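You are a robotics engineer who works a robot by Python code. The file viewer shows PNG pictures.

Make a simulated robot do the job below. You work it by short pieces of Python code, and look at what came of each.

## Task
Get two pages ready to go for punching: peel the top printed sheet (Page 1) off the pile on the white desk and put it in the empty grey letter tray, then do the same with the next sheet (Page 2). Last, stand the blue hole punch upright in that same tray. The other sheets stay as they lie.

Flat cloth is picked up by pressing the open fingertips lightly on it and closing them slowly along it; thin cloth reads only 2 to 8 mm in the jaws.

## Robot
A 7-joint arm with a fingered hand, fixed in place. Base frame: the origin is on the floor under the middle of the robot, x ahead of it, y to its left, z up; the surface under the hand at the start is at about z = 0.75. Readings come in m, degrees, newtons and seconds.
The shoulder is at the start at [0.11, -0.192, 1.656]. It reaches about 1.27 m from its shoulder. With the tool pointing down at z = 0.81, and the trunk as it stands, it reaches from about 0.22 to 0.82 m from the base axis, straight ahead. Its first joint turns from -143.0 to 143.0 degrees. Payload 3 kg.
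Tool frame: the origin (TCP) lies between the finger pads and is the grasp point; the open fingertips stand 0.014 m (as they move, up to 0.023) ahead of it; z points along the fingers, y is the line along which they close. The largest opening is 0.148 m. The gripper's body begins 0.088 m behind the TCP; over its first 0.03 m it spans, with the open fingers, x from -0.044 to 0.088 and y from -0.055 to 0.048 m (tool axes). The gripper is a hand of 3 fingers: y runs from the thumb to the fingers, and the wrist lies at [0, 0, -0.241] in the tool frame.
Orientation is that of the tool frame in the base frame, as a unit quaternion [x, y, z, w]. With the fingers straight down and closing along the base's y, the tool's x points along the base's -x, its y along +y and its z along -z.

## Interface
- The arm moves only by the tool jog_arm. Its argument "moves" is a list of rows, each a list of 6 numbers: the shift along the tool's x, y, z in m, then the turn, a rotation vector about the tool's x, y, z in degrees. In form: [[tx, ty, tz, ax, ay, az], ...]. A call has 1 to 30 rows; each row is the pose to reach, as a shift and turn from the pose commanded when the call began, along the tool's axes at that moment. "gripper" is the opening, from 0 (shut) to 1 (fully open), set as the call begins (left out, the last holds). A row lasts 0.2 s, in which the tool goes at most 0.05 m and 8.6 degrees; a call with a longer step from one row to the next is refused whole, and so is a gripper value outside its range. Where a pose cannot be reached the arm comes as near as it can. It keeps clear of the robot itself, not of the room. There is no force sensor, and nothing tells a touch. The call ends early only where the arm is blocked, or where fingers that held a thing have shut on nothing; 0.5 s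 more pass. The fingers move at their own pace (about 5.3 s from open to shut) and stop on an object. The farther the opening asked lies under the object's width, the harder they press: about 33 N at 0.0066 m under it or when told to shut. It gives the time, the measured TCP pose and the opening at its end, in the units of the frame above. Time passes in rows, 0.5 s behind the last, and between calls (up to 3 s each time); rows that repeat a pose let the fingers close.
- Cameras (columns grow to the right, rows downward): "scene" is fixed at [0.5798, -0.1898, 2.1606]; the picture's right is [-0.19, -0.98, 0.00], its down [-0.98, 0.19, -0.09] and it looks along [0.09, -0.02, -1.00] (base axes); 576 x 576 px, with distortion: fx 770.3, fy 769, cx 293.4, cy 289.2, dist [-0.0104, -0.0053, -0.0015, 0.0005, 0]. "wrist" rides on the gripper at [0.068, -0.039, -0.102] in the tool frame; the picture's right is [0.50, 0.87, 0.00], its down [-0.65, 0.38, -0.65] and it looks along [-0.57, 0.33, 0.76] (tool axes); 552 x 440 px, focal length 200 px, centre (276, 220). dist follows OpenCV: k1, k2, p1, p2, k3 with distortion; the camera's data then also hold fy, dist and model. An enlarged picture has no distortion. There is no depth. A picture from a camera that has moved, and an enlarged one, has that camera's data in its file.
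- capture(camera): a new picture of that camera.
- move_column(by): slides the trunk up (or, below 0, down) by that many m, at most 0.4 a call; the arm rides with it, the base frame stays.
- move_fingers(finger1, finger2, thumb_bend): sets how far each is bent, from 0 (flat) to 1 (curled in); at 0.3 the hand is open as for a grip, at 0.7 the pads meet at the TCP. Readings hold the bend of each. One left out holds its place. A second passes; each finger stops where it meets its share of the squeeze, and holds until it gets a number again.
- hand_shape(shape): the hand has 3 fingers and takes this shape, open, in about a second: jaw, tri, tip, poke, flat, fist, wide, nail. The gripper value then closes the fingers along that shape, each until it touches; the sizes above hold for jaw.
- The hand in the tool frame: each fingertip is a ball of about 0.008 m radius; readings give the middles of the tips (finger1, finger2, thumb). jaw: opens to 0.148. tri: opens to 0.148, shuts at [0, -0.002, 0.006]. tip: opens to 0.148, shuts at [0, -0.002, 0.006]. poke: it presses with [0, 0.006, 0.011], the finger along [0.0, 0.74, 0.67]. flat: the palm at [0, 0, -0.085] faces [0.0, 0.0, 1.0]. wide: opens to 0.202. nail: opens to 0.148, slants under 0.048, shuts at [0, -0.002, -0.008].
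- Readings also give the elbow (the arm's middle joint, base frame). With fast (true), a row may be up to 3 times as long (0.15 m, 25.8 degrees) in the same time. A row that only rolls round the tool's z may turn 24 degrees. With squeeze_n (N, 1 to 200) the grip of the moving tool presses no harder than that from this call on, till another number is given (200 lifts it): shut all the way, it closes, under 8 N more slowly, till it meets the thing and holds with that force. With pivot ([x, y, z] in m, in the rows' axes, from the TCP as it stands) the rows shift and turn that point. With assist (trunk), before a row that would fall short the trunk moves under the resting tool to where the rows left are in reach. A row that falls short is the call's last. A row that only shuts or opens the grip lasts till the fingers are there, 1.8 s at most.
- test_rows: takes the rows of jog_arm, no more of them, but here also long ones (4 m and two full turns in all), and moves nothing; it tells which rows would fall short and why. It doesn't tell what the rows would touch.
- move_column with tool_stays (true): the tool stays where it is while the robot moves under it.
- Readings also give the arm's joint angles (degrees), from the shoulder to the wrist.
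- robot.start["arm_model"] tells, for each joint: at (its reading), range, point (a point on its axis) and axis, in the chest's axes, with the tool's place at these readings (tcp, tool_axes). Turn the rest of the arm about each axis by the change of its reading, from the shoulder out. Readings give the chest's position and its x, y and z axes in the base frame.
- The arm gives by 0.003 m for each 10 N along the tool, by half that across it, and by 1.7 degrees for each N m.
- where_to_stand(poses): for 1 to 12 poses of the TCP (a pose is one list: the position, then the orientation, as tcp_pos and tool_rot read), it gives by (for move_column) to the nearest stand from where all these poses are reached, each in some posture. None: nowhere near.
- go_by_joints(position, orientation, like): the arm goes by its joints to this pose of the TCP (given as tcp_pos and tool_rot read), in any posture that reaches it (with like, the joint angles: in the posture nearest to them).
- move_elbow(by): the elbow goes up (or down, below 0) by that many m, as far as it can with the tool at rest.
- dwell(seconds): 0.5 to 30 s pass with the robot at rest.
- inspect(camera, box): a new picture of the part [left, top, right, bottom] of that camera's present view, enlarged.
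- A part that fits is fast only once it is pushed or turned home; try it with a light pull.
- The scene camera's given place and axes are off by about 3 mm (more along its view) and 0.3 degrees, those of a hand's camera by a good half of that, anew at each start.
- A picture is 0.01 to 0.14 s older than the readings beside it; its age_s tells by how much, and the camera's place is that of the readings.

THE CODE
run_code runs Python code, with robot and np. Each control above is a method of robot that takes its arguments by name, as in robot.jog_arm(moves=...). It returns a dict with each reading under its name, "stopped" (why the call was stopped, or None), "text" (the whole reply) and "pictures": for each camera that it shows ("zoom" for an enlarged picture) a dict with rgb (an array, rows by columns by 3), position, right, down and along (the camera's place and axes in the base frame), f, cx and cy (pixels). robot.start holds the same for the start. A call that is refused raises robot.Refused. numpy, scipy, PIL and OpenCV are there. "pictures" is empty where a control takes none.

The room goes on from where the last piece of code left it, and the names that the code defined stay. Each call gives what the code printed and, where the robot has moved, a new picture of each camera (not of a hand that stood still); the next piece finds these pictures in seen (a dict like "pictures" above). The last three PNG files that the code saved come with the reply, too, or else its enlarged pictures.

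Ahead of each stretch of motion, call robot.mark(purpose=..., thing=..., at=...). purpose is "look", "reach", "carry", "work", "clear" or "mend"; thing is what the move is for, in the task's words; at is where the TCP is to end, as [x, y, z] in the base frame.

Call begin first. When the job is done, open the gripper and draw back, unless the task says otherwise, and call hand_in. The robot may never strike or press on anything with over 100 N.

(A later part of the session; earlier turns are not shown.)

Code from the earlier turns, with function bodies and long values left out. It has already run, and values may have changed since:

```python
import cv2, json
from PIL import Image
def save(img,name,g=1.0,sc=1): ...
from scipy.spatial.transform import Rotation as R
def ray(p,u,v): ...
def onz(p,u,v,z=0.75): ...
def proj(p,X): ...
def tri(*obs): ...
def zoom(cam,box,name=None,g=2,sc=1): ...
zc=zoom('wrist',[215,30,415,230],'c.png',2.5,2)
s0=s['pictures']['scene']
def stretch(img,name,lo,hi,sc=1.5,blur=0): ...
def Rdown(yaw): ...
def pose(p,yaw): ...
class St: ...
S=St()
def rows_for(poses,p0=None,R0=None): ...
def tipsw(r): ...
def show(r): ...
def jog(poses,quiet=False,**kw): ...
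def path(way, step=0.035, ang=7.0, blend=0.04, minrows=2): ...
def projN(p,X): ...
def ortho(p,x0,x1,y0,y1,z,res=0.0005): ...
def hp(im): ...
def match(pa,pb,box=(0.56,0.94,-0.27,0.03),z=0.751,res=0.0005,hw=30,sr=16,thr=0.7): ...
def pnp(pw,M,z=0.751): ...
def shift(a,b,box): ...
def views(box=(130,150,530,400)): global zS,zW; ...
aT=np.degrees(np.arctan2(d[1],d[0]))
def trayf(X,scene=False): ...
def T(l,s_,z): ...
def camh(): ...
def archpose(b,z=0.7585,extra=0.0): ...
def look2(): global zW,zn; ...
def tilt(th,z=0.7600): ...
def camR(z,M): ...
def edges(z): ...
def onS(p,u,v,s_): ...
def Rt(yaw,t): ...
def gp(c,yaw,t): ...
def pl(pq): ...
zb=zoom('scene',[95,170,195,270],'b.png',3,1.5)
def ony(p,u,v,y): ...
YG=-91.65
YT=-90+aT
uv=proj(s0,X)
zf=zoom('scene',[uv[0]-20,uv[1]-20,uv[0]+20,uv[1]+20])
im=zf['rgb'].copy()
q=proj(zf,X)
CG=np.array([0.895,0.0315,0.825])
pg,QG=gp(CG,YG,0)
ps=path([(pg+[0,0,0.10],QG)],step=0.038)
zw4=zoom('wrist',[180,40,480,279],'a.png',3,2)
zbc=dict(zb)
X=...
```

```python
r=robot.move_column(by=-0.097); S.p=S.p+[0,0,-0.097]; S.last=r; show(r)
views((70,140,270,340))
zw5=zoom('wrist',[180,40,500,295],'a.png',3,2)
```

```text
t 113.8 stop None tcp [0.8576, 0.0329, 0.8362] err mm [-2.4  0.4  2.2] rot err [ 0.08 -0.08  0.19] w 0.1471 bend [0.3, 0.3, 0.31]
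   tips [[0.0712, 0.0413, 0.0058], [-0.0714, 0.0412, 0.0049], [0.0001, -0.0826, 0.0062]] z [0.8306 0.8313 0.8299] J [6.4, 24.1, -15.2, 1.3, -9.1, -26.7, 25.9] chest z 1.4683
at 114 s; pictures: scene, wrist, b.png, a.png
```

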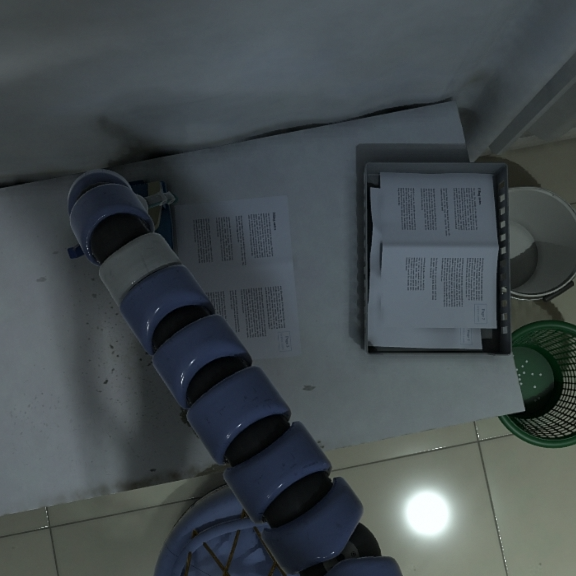

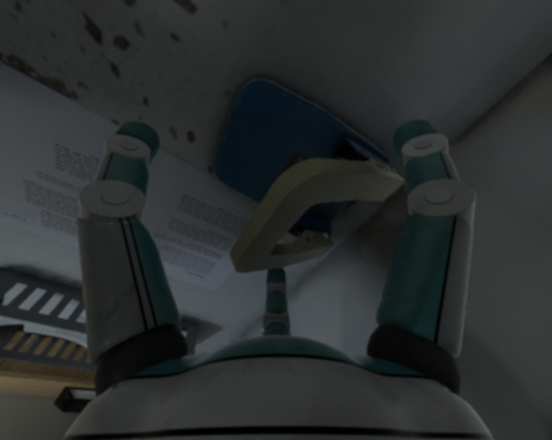

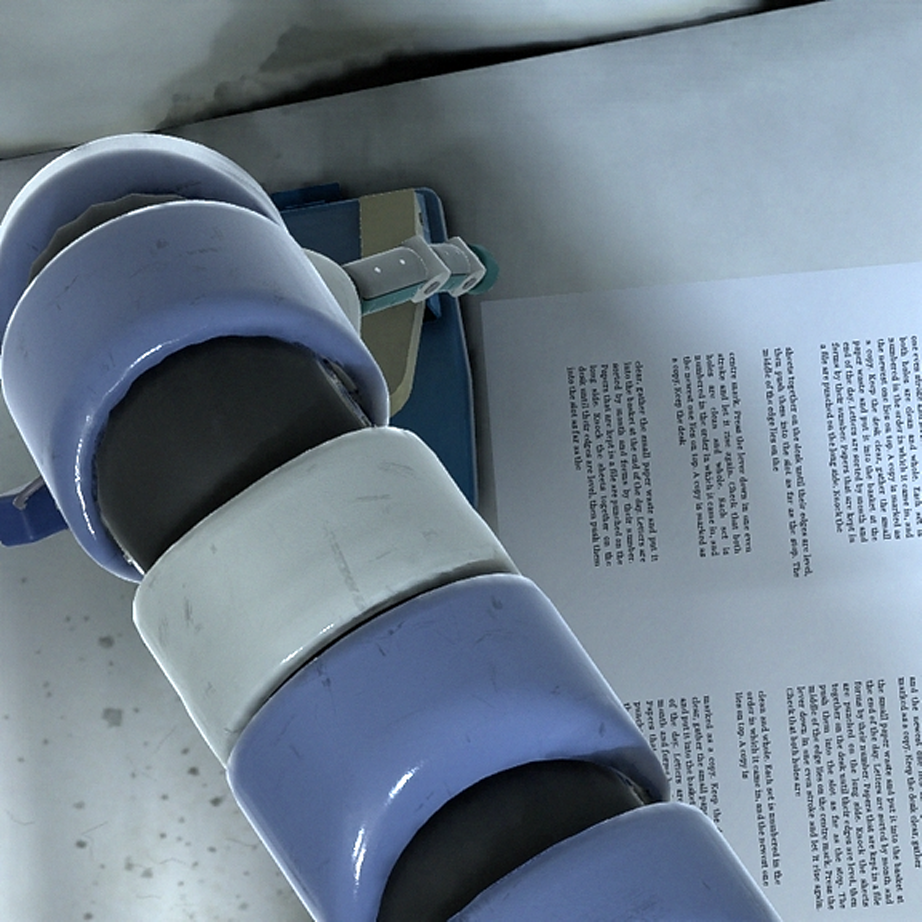

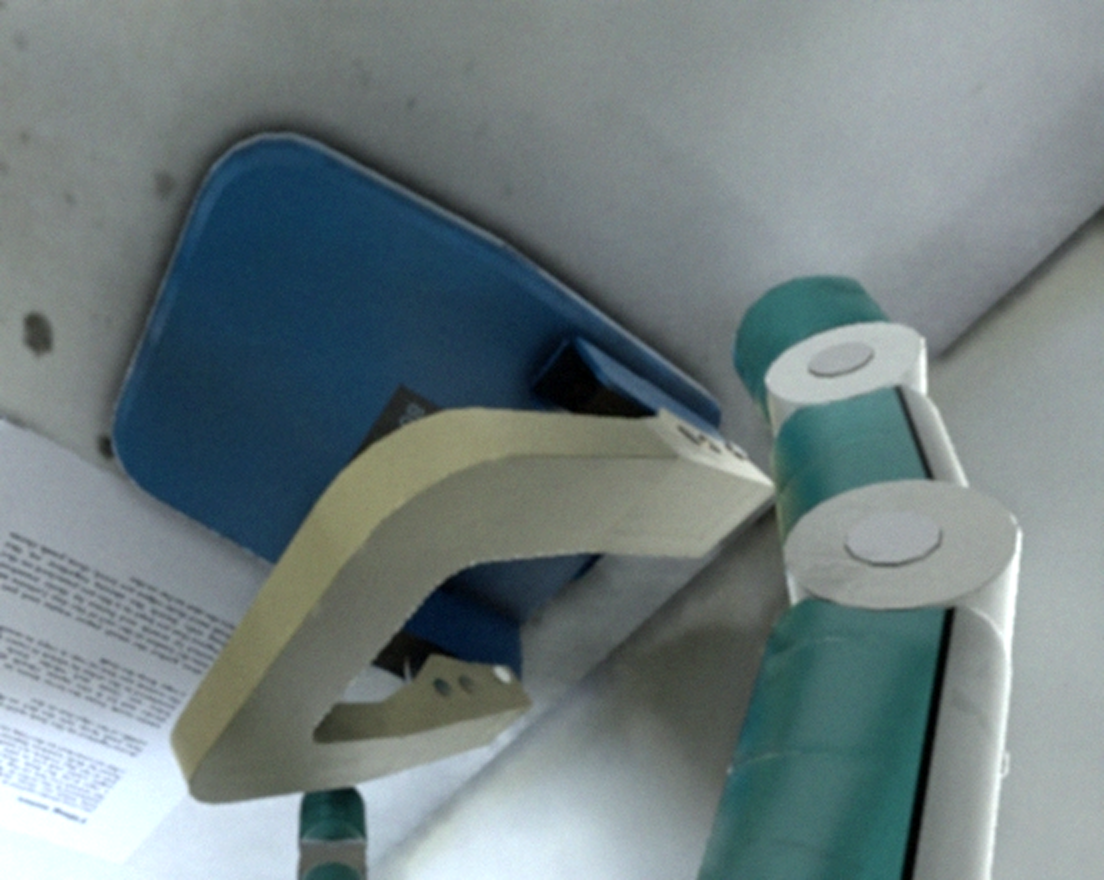

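```python
for n,a,b in [('rear L outer',(76,175),(776,488)),('rear R inner',(457,112),(532,705)),('kink L outer',(73,368),(679,457)),('kink R inner',(465,303),(432,735))]:
    X,e=tri((zbc,a[0]/1.5,a[1]/1.5),(zw5,b[0]/2,b[1]/2)); print(n,X,round(e[0],4))
for n,u,v in [('pin',502,674),('hole1',465,684),('hole2',442,687),('low',431,655),('low2',412,681),('neck',381,701),('kink',432,735)]:
    print(n,ony(zw5,u/2,v/2,0.0005))
print('hole2',tri((zw4,434/2,529/2),(zw5,442/2,687/2)))
im=np.clip(zw5['rgb']*3.0,0,255).astype(np.uint8); im=cv2.resize(im,None,fx=2,fy=2)
Rm=R.from_quat(r['tool_rot']); tp=np.array(r['tcp_pos'])
for X in tipsw(r)[:2]:
    q=proj(zw5,X)*2; cv2.circle(im,(int(q[0]),int(q[1])),int(2*zw5['f']*0.0095/((X-zw5['position'])@zw5['along'])),(255,0,0),1)
for sx in (1,-1):
    X=tp+Rm.apply([sx*0.0505,0.035,0.006]); print(X); q=proj(zw5,X)*2; cv2.circle(im,(int(q[0]),int(q[1])),4,(255,0,255),-1)
Image.fromarray(im).save('a.png')
```

```text
rear L outer [0.9429 0.0806 0.8057] 0.0001
rear R inner [0.9406 0.0006 0.8063] 0.0001
kink L outer [0.8957 0.0818 0.8369] 0.0002
kink R inner [0.8968 0.0033 0.8355] 0.0035
pin [0.9322 0.0005 0.7978]
hole1 [0.9172 0.0005 0.8087]
hole2 [0.909  0.0005 0.8136]
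low [0.907  0.0005 0.8025]
low2 [0.8995 0.0005 0.8158]
neck [0.8895 0.0005 0.827 ]
kink [0.9034 0.0005 0.8319]
hole2 (array([ 0.9091, -0.0019,  0.8119]), [0.0014617358029796166, 0.0014617358029795932])
[0.8939 0.0825 0.8303]
[ 0.8913 -0.0185  0.8302]
at 114 s; pictures: a.png
```

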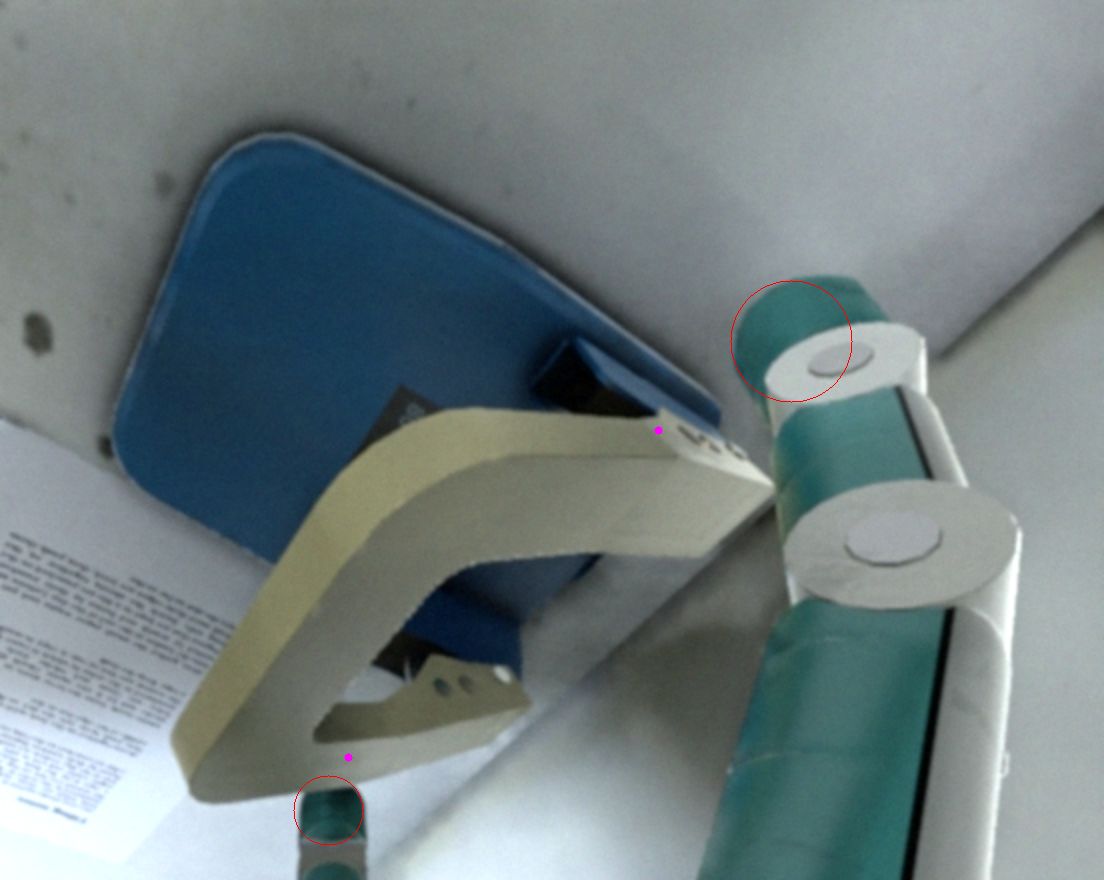

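```python
p0=S.p.copy()
r=jog([(p0+np.array([0.006,-0.001,-0.0025])*k,QG) for k in (0.5,1)])
r=robot.move_fingers(finger1=0.48,finger2=0.48); show(r)
r=jog([(S.p,QG)]*4)
views((70,140,270,340))
zw6=zoom('wrist',[180,40,500,295],'a.png',3,2)
zoom('wrist',[220,220,340,316],'c.png',3,2)
```

```text
t 115.1 stop None tcp [0.8643, 0.0306, 0.8332] err mm [-1.7 -0.9  1.7] rot err [0.   0.   0.19] w 0.1471 bend [0.3, 0.3, 0.31]
   tips [[0.0712, 0.0413, 0.0058], [-0.0714, 0.0412, 0.0049], [0.0001, -0.0826, 0.0062]] z [0.8274 0.8283 0.827 ] J [2.8, 24.3, -12.7, 1.2, -7.5, -26.4, 24.6] chest z 1.4683
t 117.0 stop None tcp [0.8639, 0.0317, 0.8313] err mm [-2.1  0.2 -0.2] rot err [0.   0.16 0.19] w 0.1085 bend [0.41, 0.39, 0.32]
   tips [[0.0556, 0.0293, 0.0083], [-0.0581, 0.0297, 0.008], [0.0001, -0.0826, 0.0062]] z [0.8229 0.8232 0.8253] J [2.3, 24.3, -12.5, 1.2, -7.2, -26.4, 24.5] chest z 1.4683
t 117.8 stop None tcp [0.8628, 0.0322, 0.8338] err mm [-3.2  0.7  2.3] rot err [0.   0.16 0.19] w 0.1085 bend [0.41, 0.39, 0.32]
   tips [[0.0556, 0.0293, 0.0083], [-0.0581, 0.0297, 0.008], [0.0001, -0.0826, 0.0062]] z [0.8254 0.8257 0.8278] J [2.4, 24.3, -12.5, 1.2, -7.2, -26.4, 24.5] chest z 1.4683
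at 118 s; pictures: scene, wrist, b.png, a.png, c.png
```

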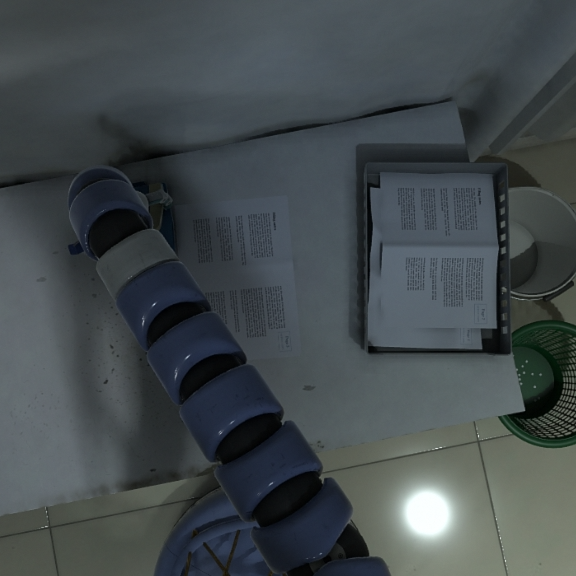

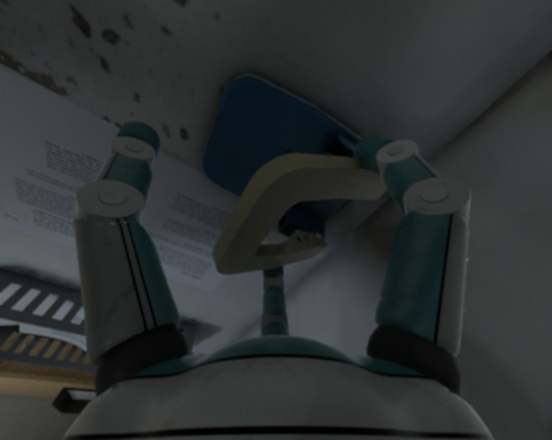

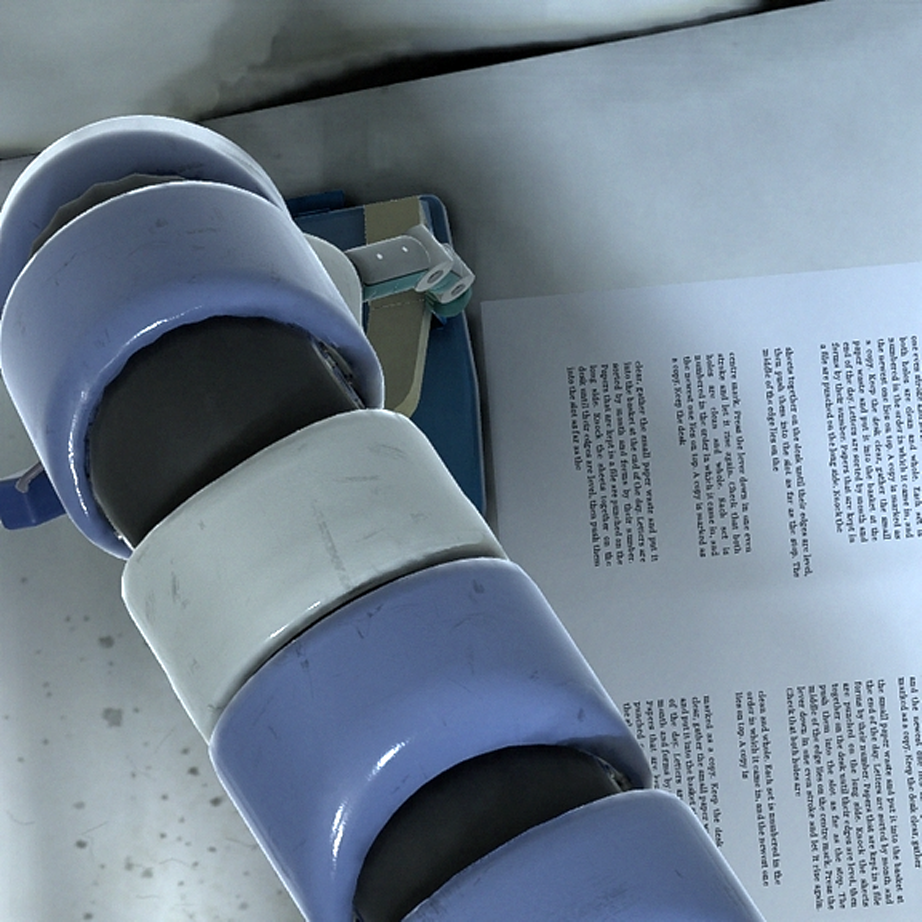

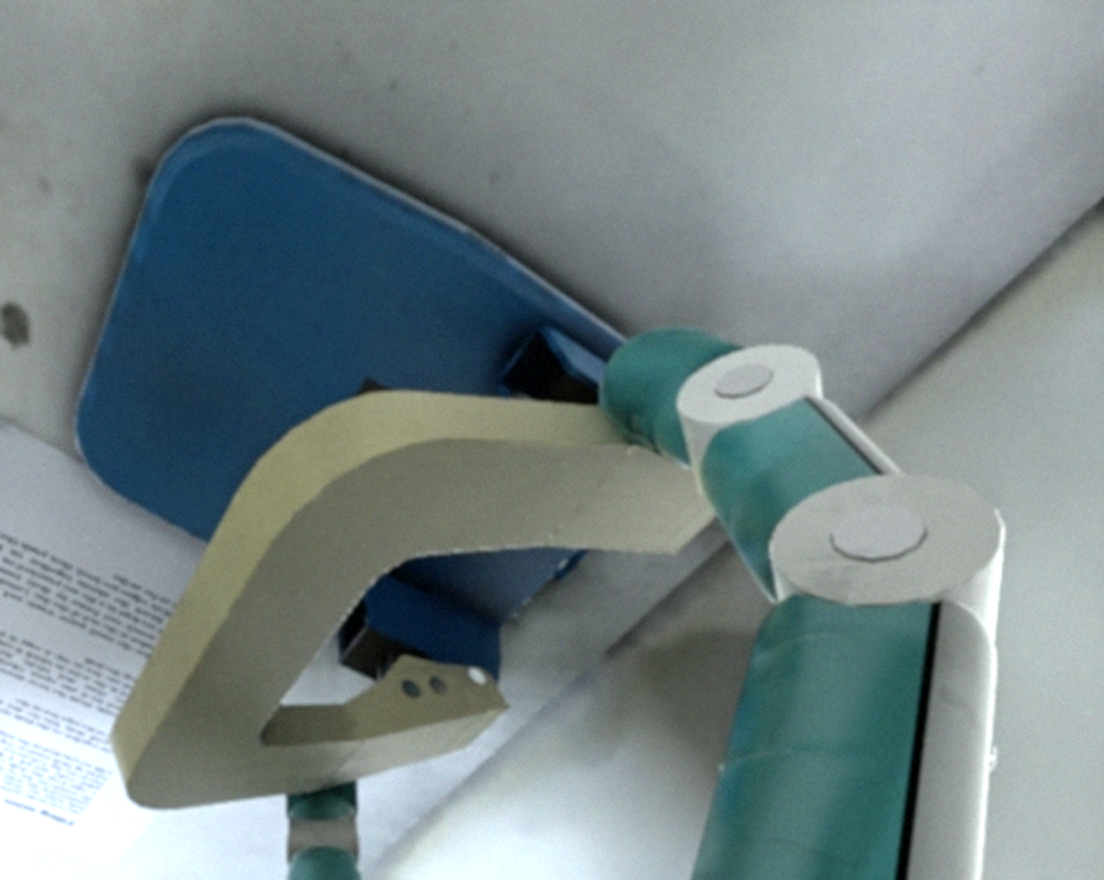

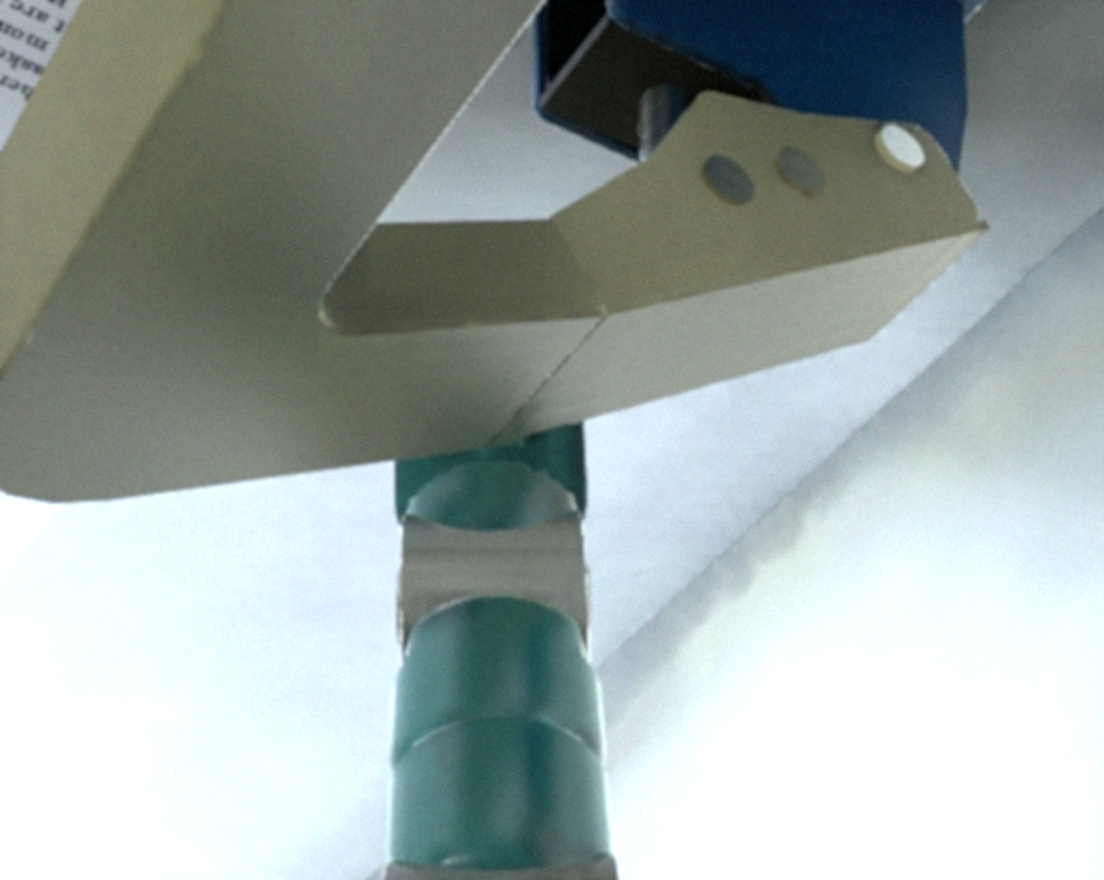

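```python
robot.mark(purpose='carry',thing='blue hole punch',at=[float(x) for x in T(0.01,0,0.837)])
pG=S.p.copy(); rG=S.last
r=jog([(pG+[0,0,z],QG) for z in (0.002,0.005,0.009,0.014,0.020,0.025,0.028)])
views((70,140,270,340))
zw7=zoom('wrist',[180,40,500,295],'a.png',3,2)
```

```text
t 119.7 stop None tcp [0.8637, 0.0326, 0.8619] err mm [-2.3  1.1  2.4] rot err [0.   0.16 0.19] w 0.1085 bend [0.41, 0.39, 0.32]
   tips [[0.0556, 0.0293, 0.0083], [-0.0581, 0.0297, 0.008], [0.0001, -0.0826, 0.0062]] z [0.8535 0.8538 0.8559] J [7.9, 24.4, -16.2, 2.0, -9.1, -27.9, 26.0] chest z 1.4683
at 120 s; pictures: scene, wrist, b.png, a.png
```

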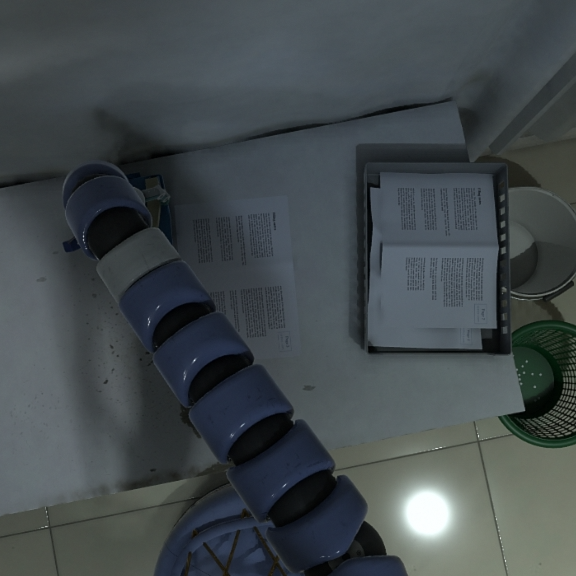

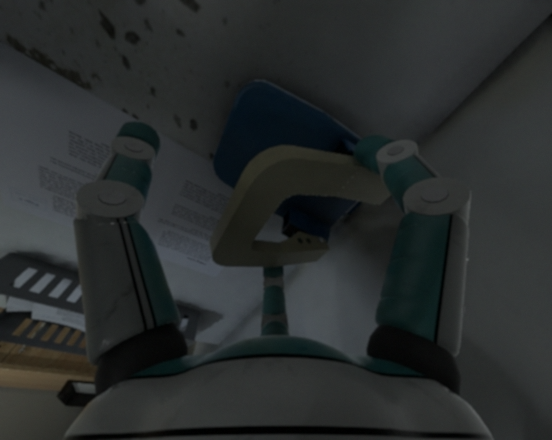

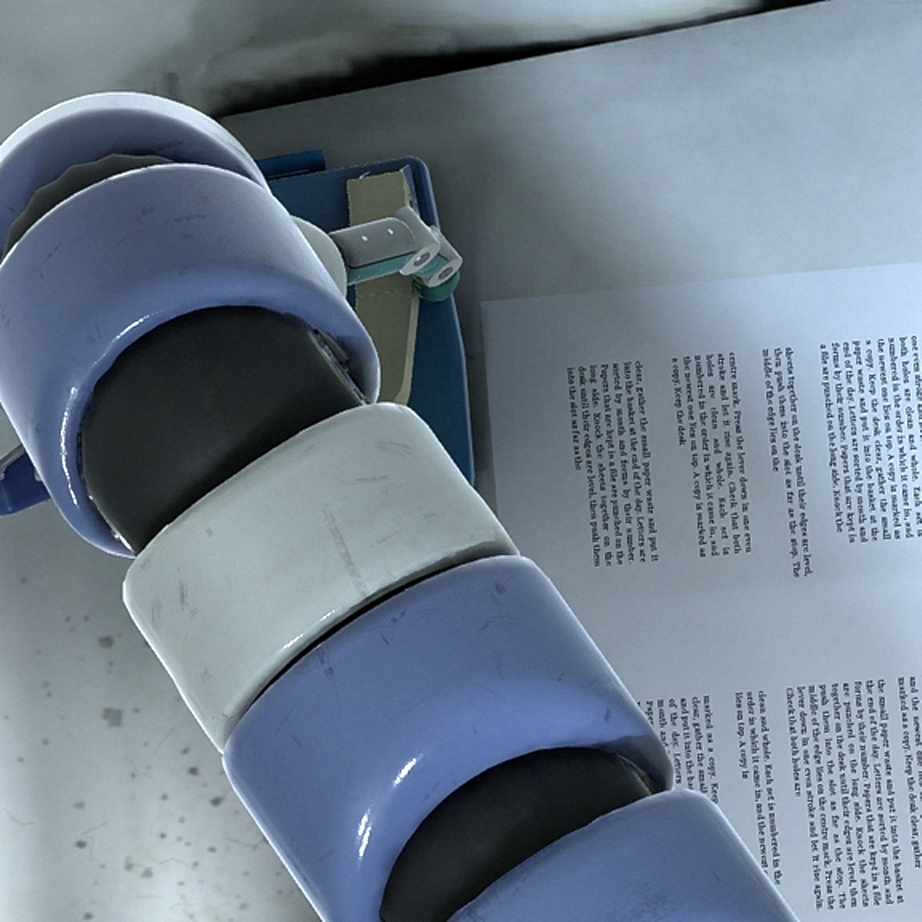

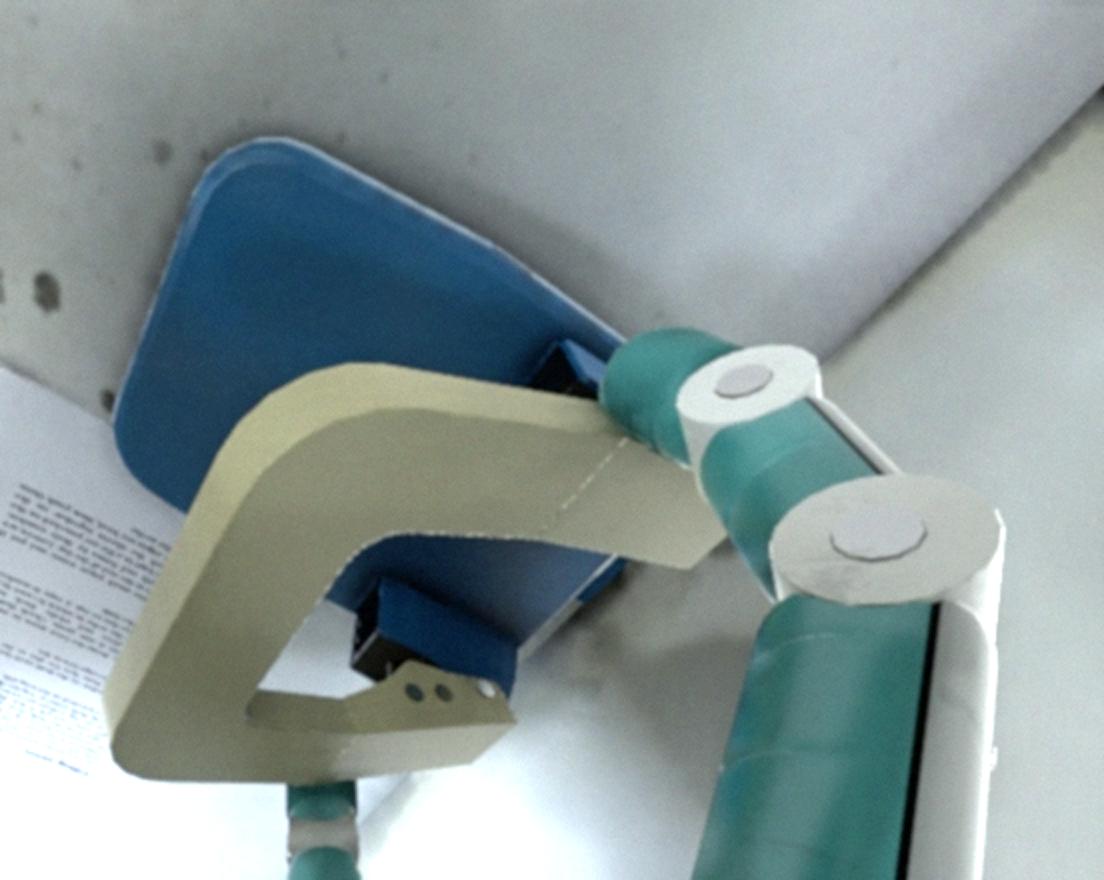

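```python
def pitch(za_,ra,zb_,rb,pairs):
    out=[]
    for y,a,b in pairs:
        A=ony(za_,a[0]/2,a[1]/2,y)-tipsw(ra)[:2].mean(0); B=ony(zb_,b[0]/2,b[1]/2,y)-tipsw(rb)[:2].mean(0)
        print(A[[0,2]],B[[0,2]],np.degrees(np.arctan2(B[2],B[0])-np.arctan2(A[2],A[0])))
pitch(zw6,rG,zw7,r,[(0.0,(477,675),(487,689)),(0.0,(508,708),(517,722)),(0.061,(553,545),(541,540)),(0.078,(541,328),(564,341)),(0.075,(228,118),(268,138))])
ps=[(pG+[0,0,0.12],QG),(T(0.0,0,pG[2]+0.12),Rdown(YT)),(T(0.0,0,pG[2]),Rdown(YT))]
print(robot.test_rows(moves=rows_for(ps))['text'])
```

```text
[ 0.0337 -0.0238] [ 0.0371 -0.0201] 6.773753021231714
[ 0.0423 -0.0154] [ 0.0452 -0.0116] 5.657326236426214
[-0.0044  0.0186] [-0.0056  0.0171] 4.795206539970422
[-0.004  -0.0396] [ 0.0066 -0.0499] 13.289769643978245
[-0.078  -0.0765] [-0.0697 -0.093 ] 8.70057127710075
every row is in reach
fingertips at the last pose, as now bent (base frame): [[0.744, -0.427, 0.827], [0.723, -0.538, 0.827], [0.625, -0.459, 0.828]]
at 120 s; pictures: scene, wrist
```

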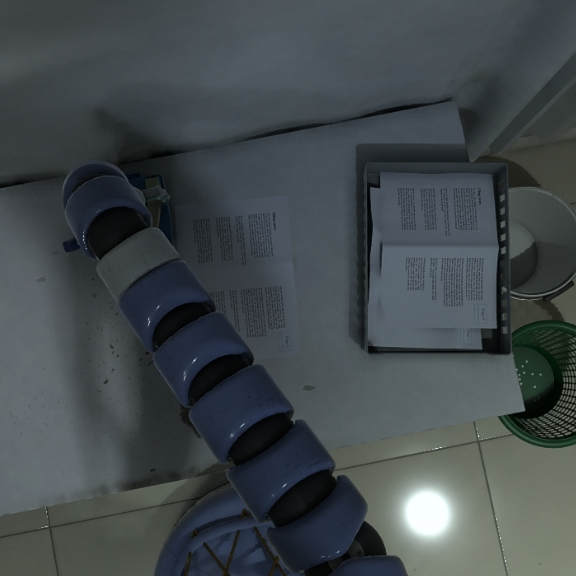

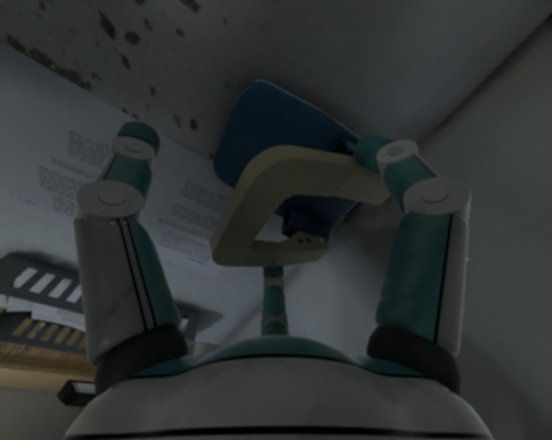

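```python
QP=Rdown(YT); zH=pG[2]+0.115
QM=Rdown(YG+0.35*(YT-YG))
ps=path([(pG+[-0.005,-0.01,0.06],QG),(pG+[-0.05,-0.16,0.115],QM),(T(0.008,0.0,zH),QP),(T(0.008,0.0,pG[2]+0.055),QP)],step=0.03,blend=0.04)
print(len(ps),robot.test_rows(moves=rows_for(ps))['text'])
print([ (round(float(trayf(p)[1]),3),round(float(p[2]-pG[2]),3)) for p,q in ps])
if 'every row' in robot.test_rows(moves=rows_for(ps))['text']:
    r=jog(ps)
    views((310,140,540,370))
    zw8=zoom('wrist',[180,40,500,295],'c.png',3,2)
```

```text
23 every row is in reach
fingertips at the last pose, as now bent (base frame): [[0.752, -0.429, 0.882], [0.731, -0.54, 0.882], [0.632, -0.461, 0.883]]
[(0.526, 0.037), (0.518, 0.055), (0.494, 0.068), (0.467, 0.078), (0.439, 0.088), (0.411, 0.098), (0.383, 0.107), (0.354, 0.113), (0.325, 0.115), (0.295, 0.115), (0.266, 0.115), (0.236, 0.115), (0.206, 0.115), (0.177, 0.115), (0.147, 0.115), (0.118, 0.115), (0.088, 0.115), (0.059, 0.115), (0.029, 0.115), (0.007, 0.107), (-0.0, 0.085), (-0.0, 0.065), (-0.0, 0.055)]
t 126.2 stop None tcp [0.7118, -0.4771, 0.8893] err mm [-2.6  0.6  2.8] rot err [-0.02 -0.16  0.06] w 0.1085 bend [0.41, 0.39, 0.32]
   tips [[0.0556, 0.0293, 0.0083], [-0.0581, 0.0297, 0.008], [0.0001, -0.0826, 0.0062]] z [0.8811 0.8814 0.8829] J [58.8, 11.1, -31.0, 17.4, -52.8, -37.3, -28.0] chest z 1.4694
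at 126 s; pictures: scene, wrist, a.png, b.png, c.png
```

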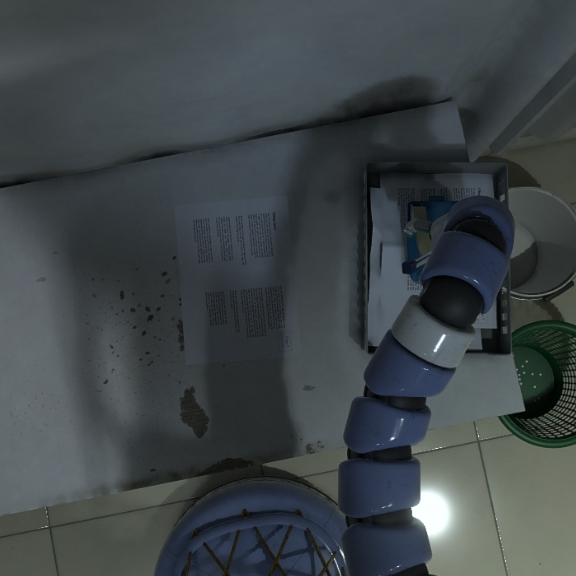

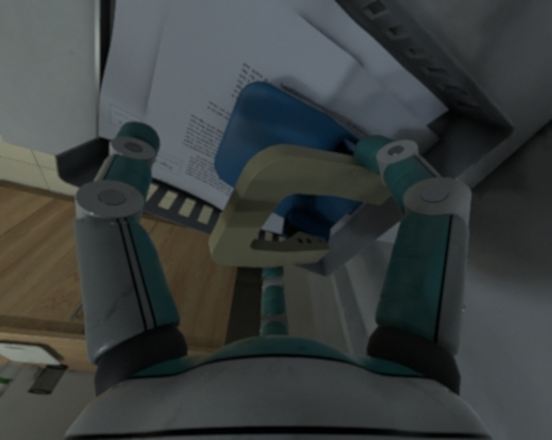

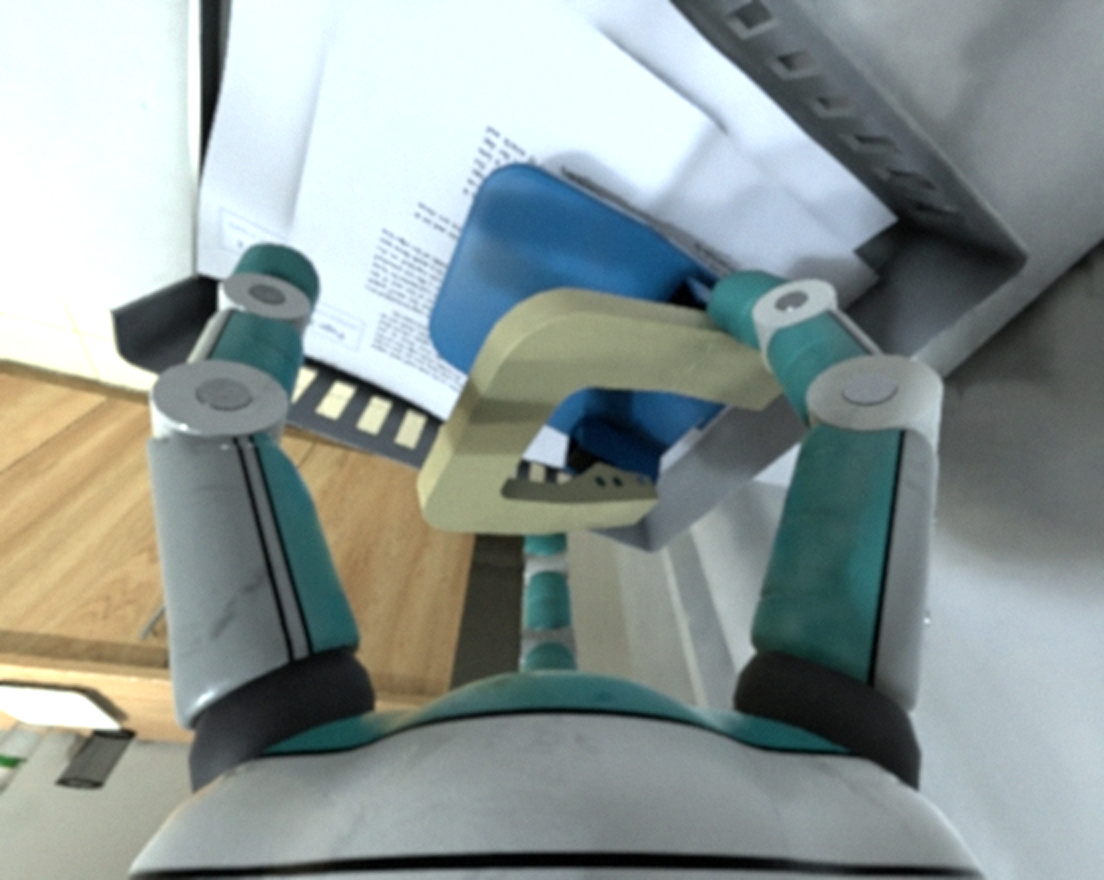

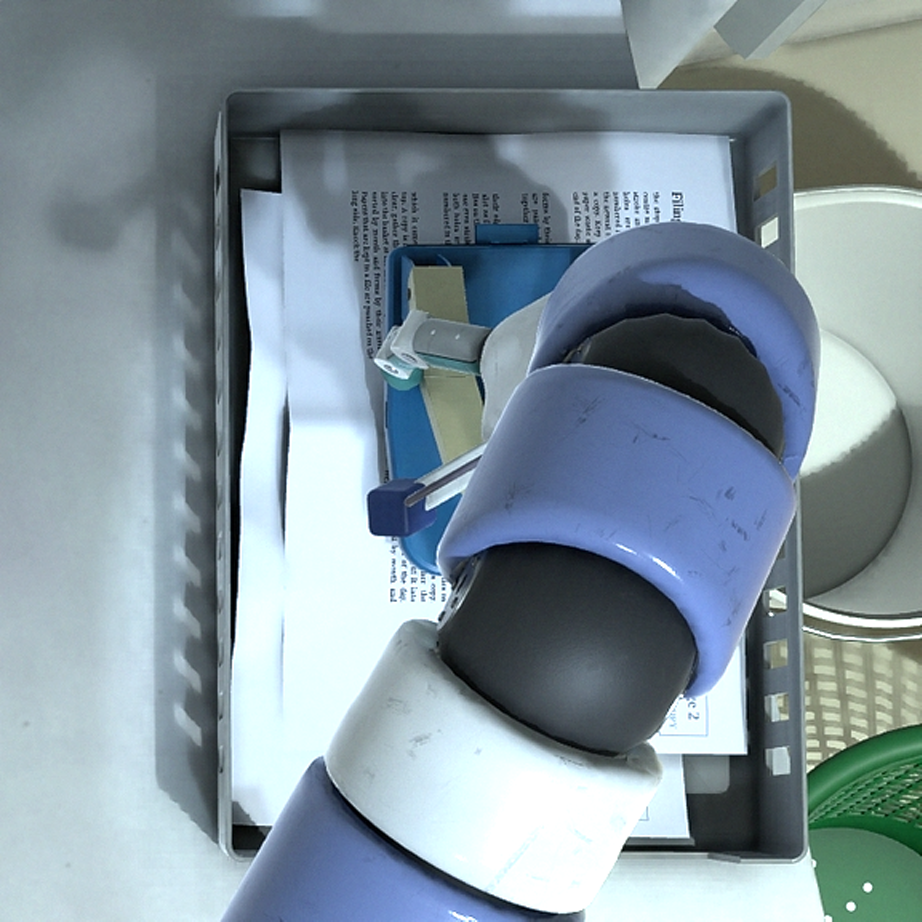

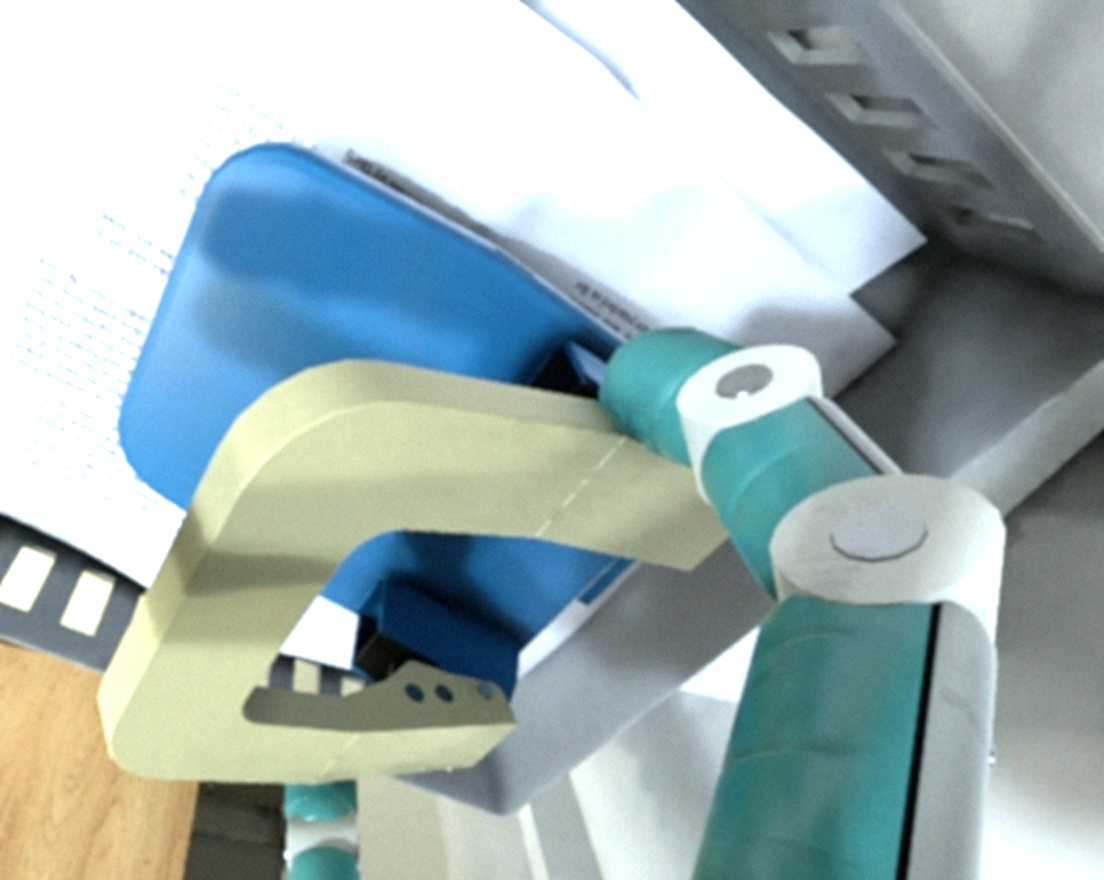

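```python
seq=[(0.008,0.049),(0.008,0.041),(0.008,0.033),(0.008,0.026),(0.008,0.020),(0.008,0.016),(0.009,0.012),(0.011,0.009),(0.0125,0.0065),(0.0135,0.0045),(0.014,0.0035)]
ps=[(T(l,0,pG[2]+z),QP) for l,z in seq]; print(robot.test_rows(moves=rows_for(ps))['text'])
r=jog(ps)
views((310,140,540,370))
zw9=zoom('wrist',[180,40,500,295],'c.png',2.2,2)
```

```text
every row is in reach
fingertips at the last pose, as now bent (base frame): [[0.758, -0.43, 0.83], [0.737, -0.541, 0.83], [0.638, -0.462, 0.832]]
t 129.0 stop None tcp [0.7195, -0.4794, 0.8379] err mm [-0.8 -0.5  2.9] rot err [ 0.06 -0.25  0.06] w 0.1085 bend [0.41, 0.39, 0.32]
   tips [[0.0544, 0.0286, 0.0073], [-0.0574, 0.03, 0.0061], [0.0001, -0.0826, 0.0062]] z [0.8308 0.8318 0.8314] J [60.6, 11.1, -29.0, 15.3, -47.3, -35.1, -24.2] chest z 1.4695
at 129 s; pictures: scene, wrist, a.png, b.png, c.png
```

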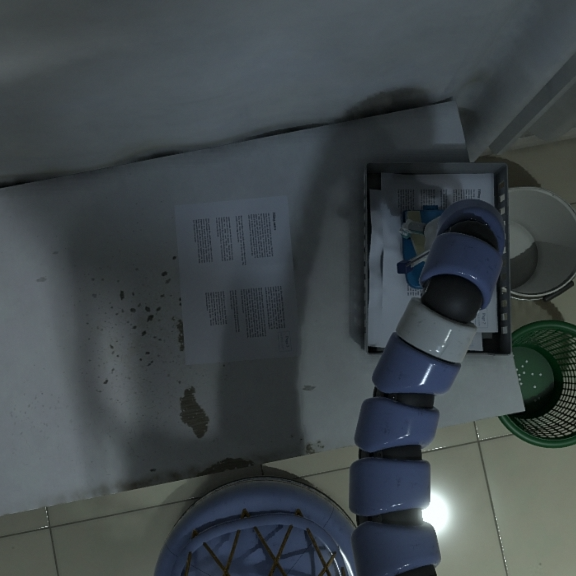

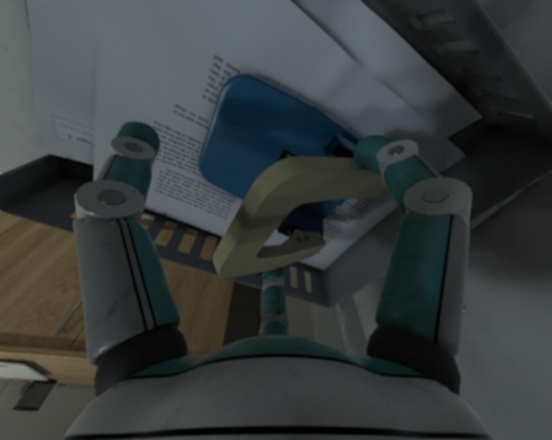

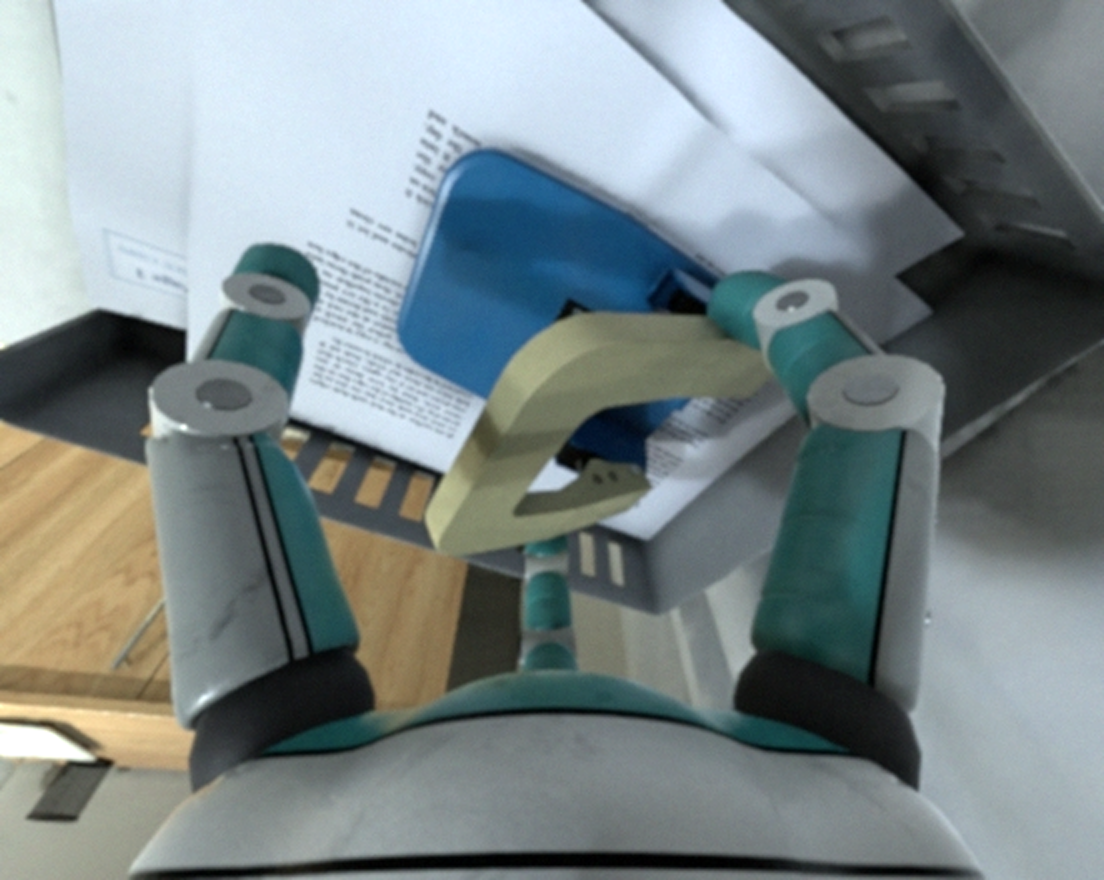

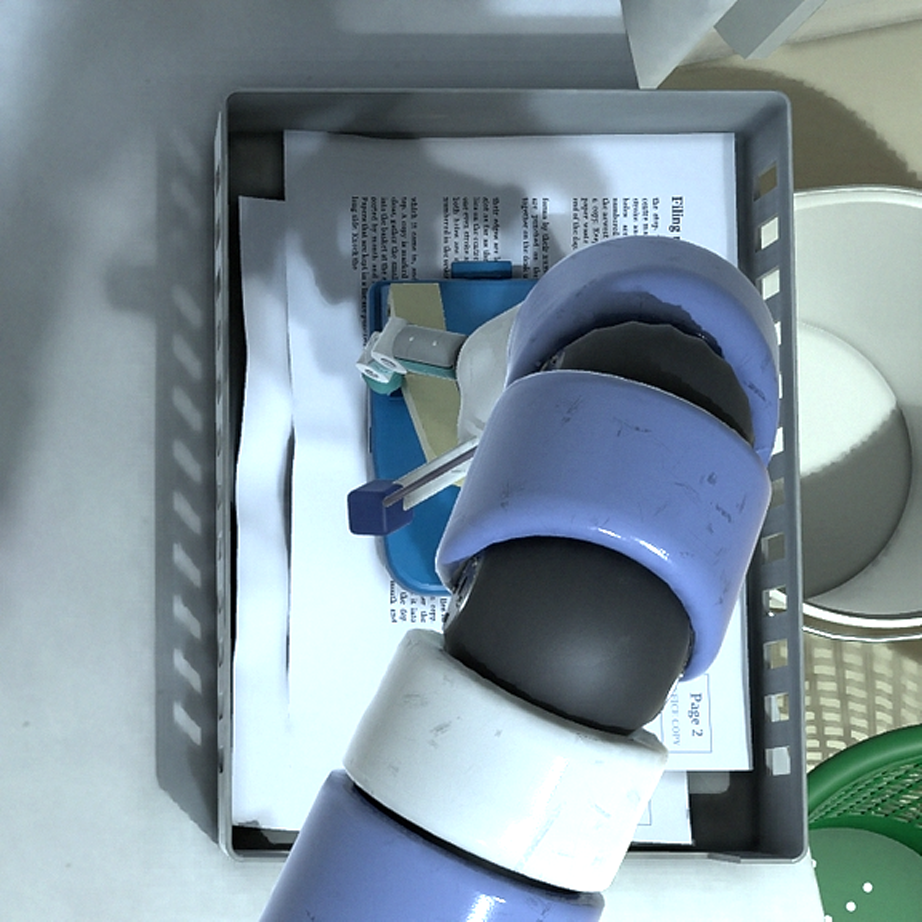

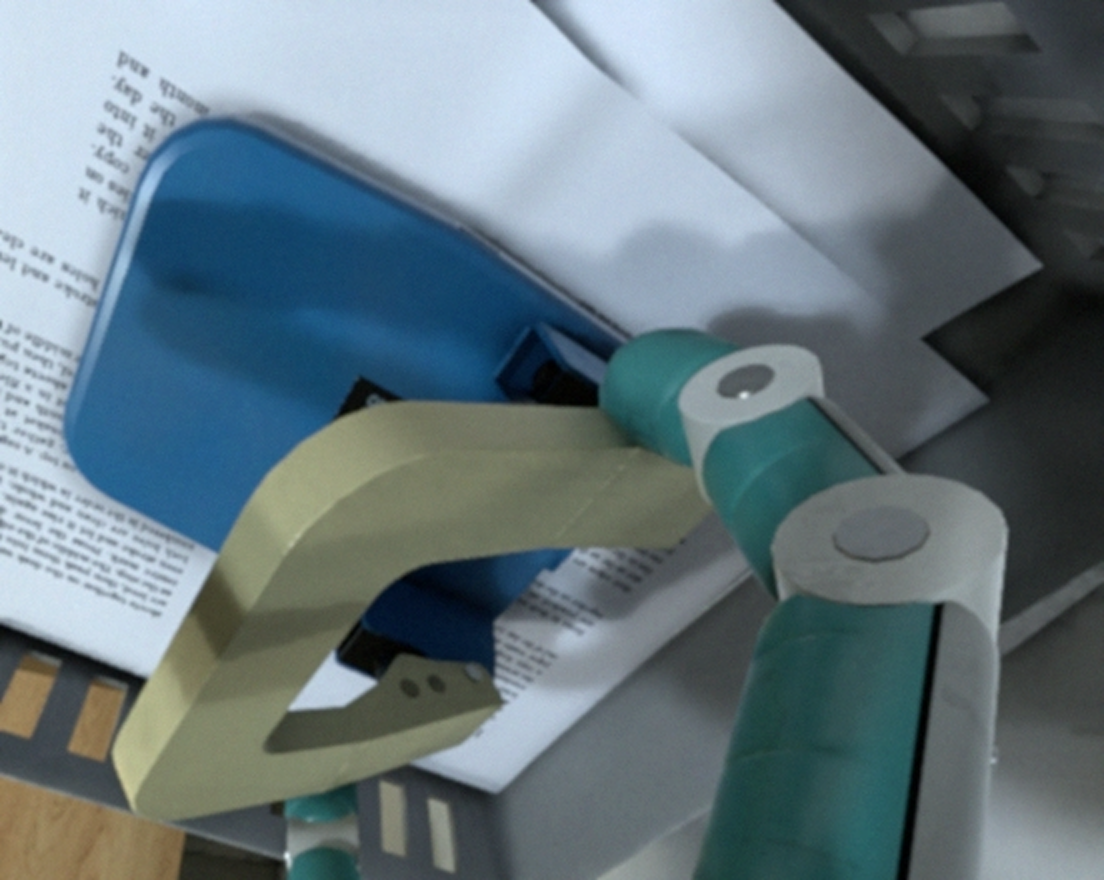

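```python
pE=np.array(T(0.014,0.22,0.96))
robot.mark(purpose='clear',thing='blue hole punch',at=[float(x) for x in pE])
r=jog([(S.p,QP)]*5,gripper=1.0)
if min(abs(r['fingertips'][0][0]),abs(r['fingertips'][1][0]))>0.067:
    ps=path([(T(0.014,0,0.945),QP),(pE,QP)],step=0.03,blend=0.025)
    t=robot.test_rows(moves=rows_for(ps))['text']; print(t)
    if 'every row' in t: r=jog(ps)
views((310,140,540,370))
```

```text
t 130.4 stop None tcp [0.7195, -0.4786, 0.8375] err mm [-0.8  0.3  2.5] rot err [-0.1  -0.23  0.06] w 0.1473 bend [0.31, 0.3, 0.31]
   tips [[0.0702, 0.0404, 0.0056], [-0.0711, 0.04, 0.0065], [-0.0004, -0.0826, 0.0056]] z [0.832  0.8312 0.8315] J [60.6, 11.1, -29.0, 15.3, -47.3, -35.0, -24.1] chest z 1.4694
every row is in reach
fingertips at the last pose, as now bent (base frame): [[0.816, -0.201, 0.957], [0.788, -0.34, 0.957], [0.68, -0.246, 0.957]]
t 134.1 stop None tcp [0.7632, -0.2636, 0.9625] err mm [-0.4 -0.4  2.5] rot err [-0.1  -0.23  0.06] w 0.1475 bend [0.3, 0.3, 0.3]
   tips [[0.0717, 0.0404, 0.0055], [-0.0711, 0.0409, 0.0057], [-0.0004, -0.0826, 0.0056]] z [0.9571 0.957  0.9565] J [42.0, 11.4, -36.7, 18.2, -63.7, -39.2, -12.2] chest z 1.4685
at 134 s; pictures: scene, wrist, a.png, b.png
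```

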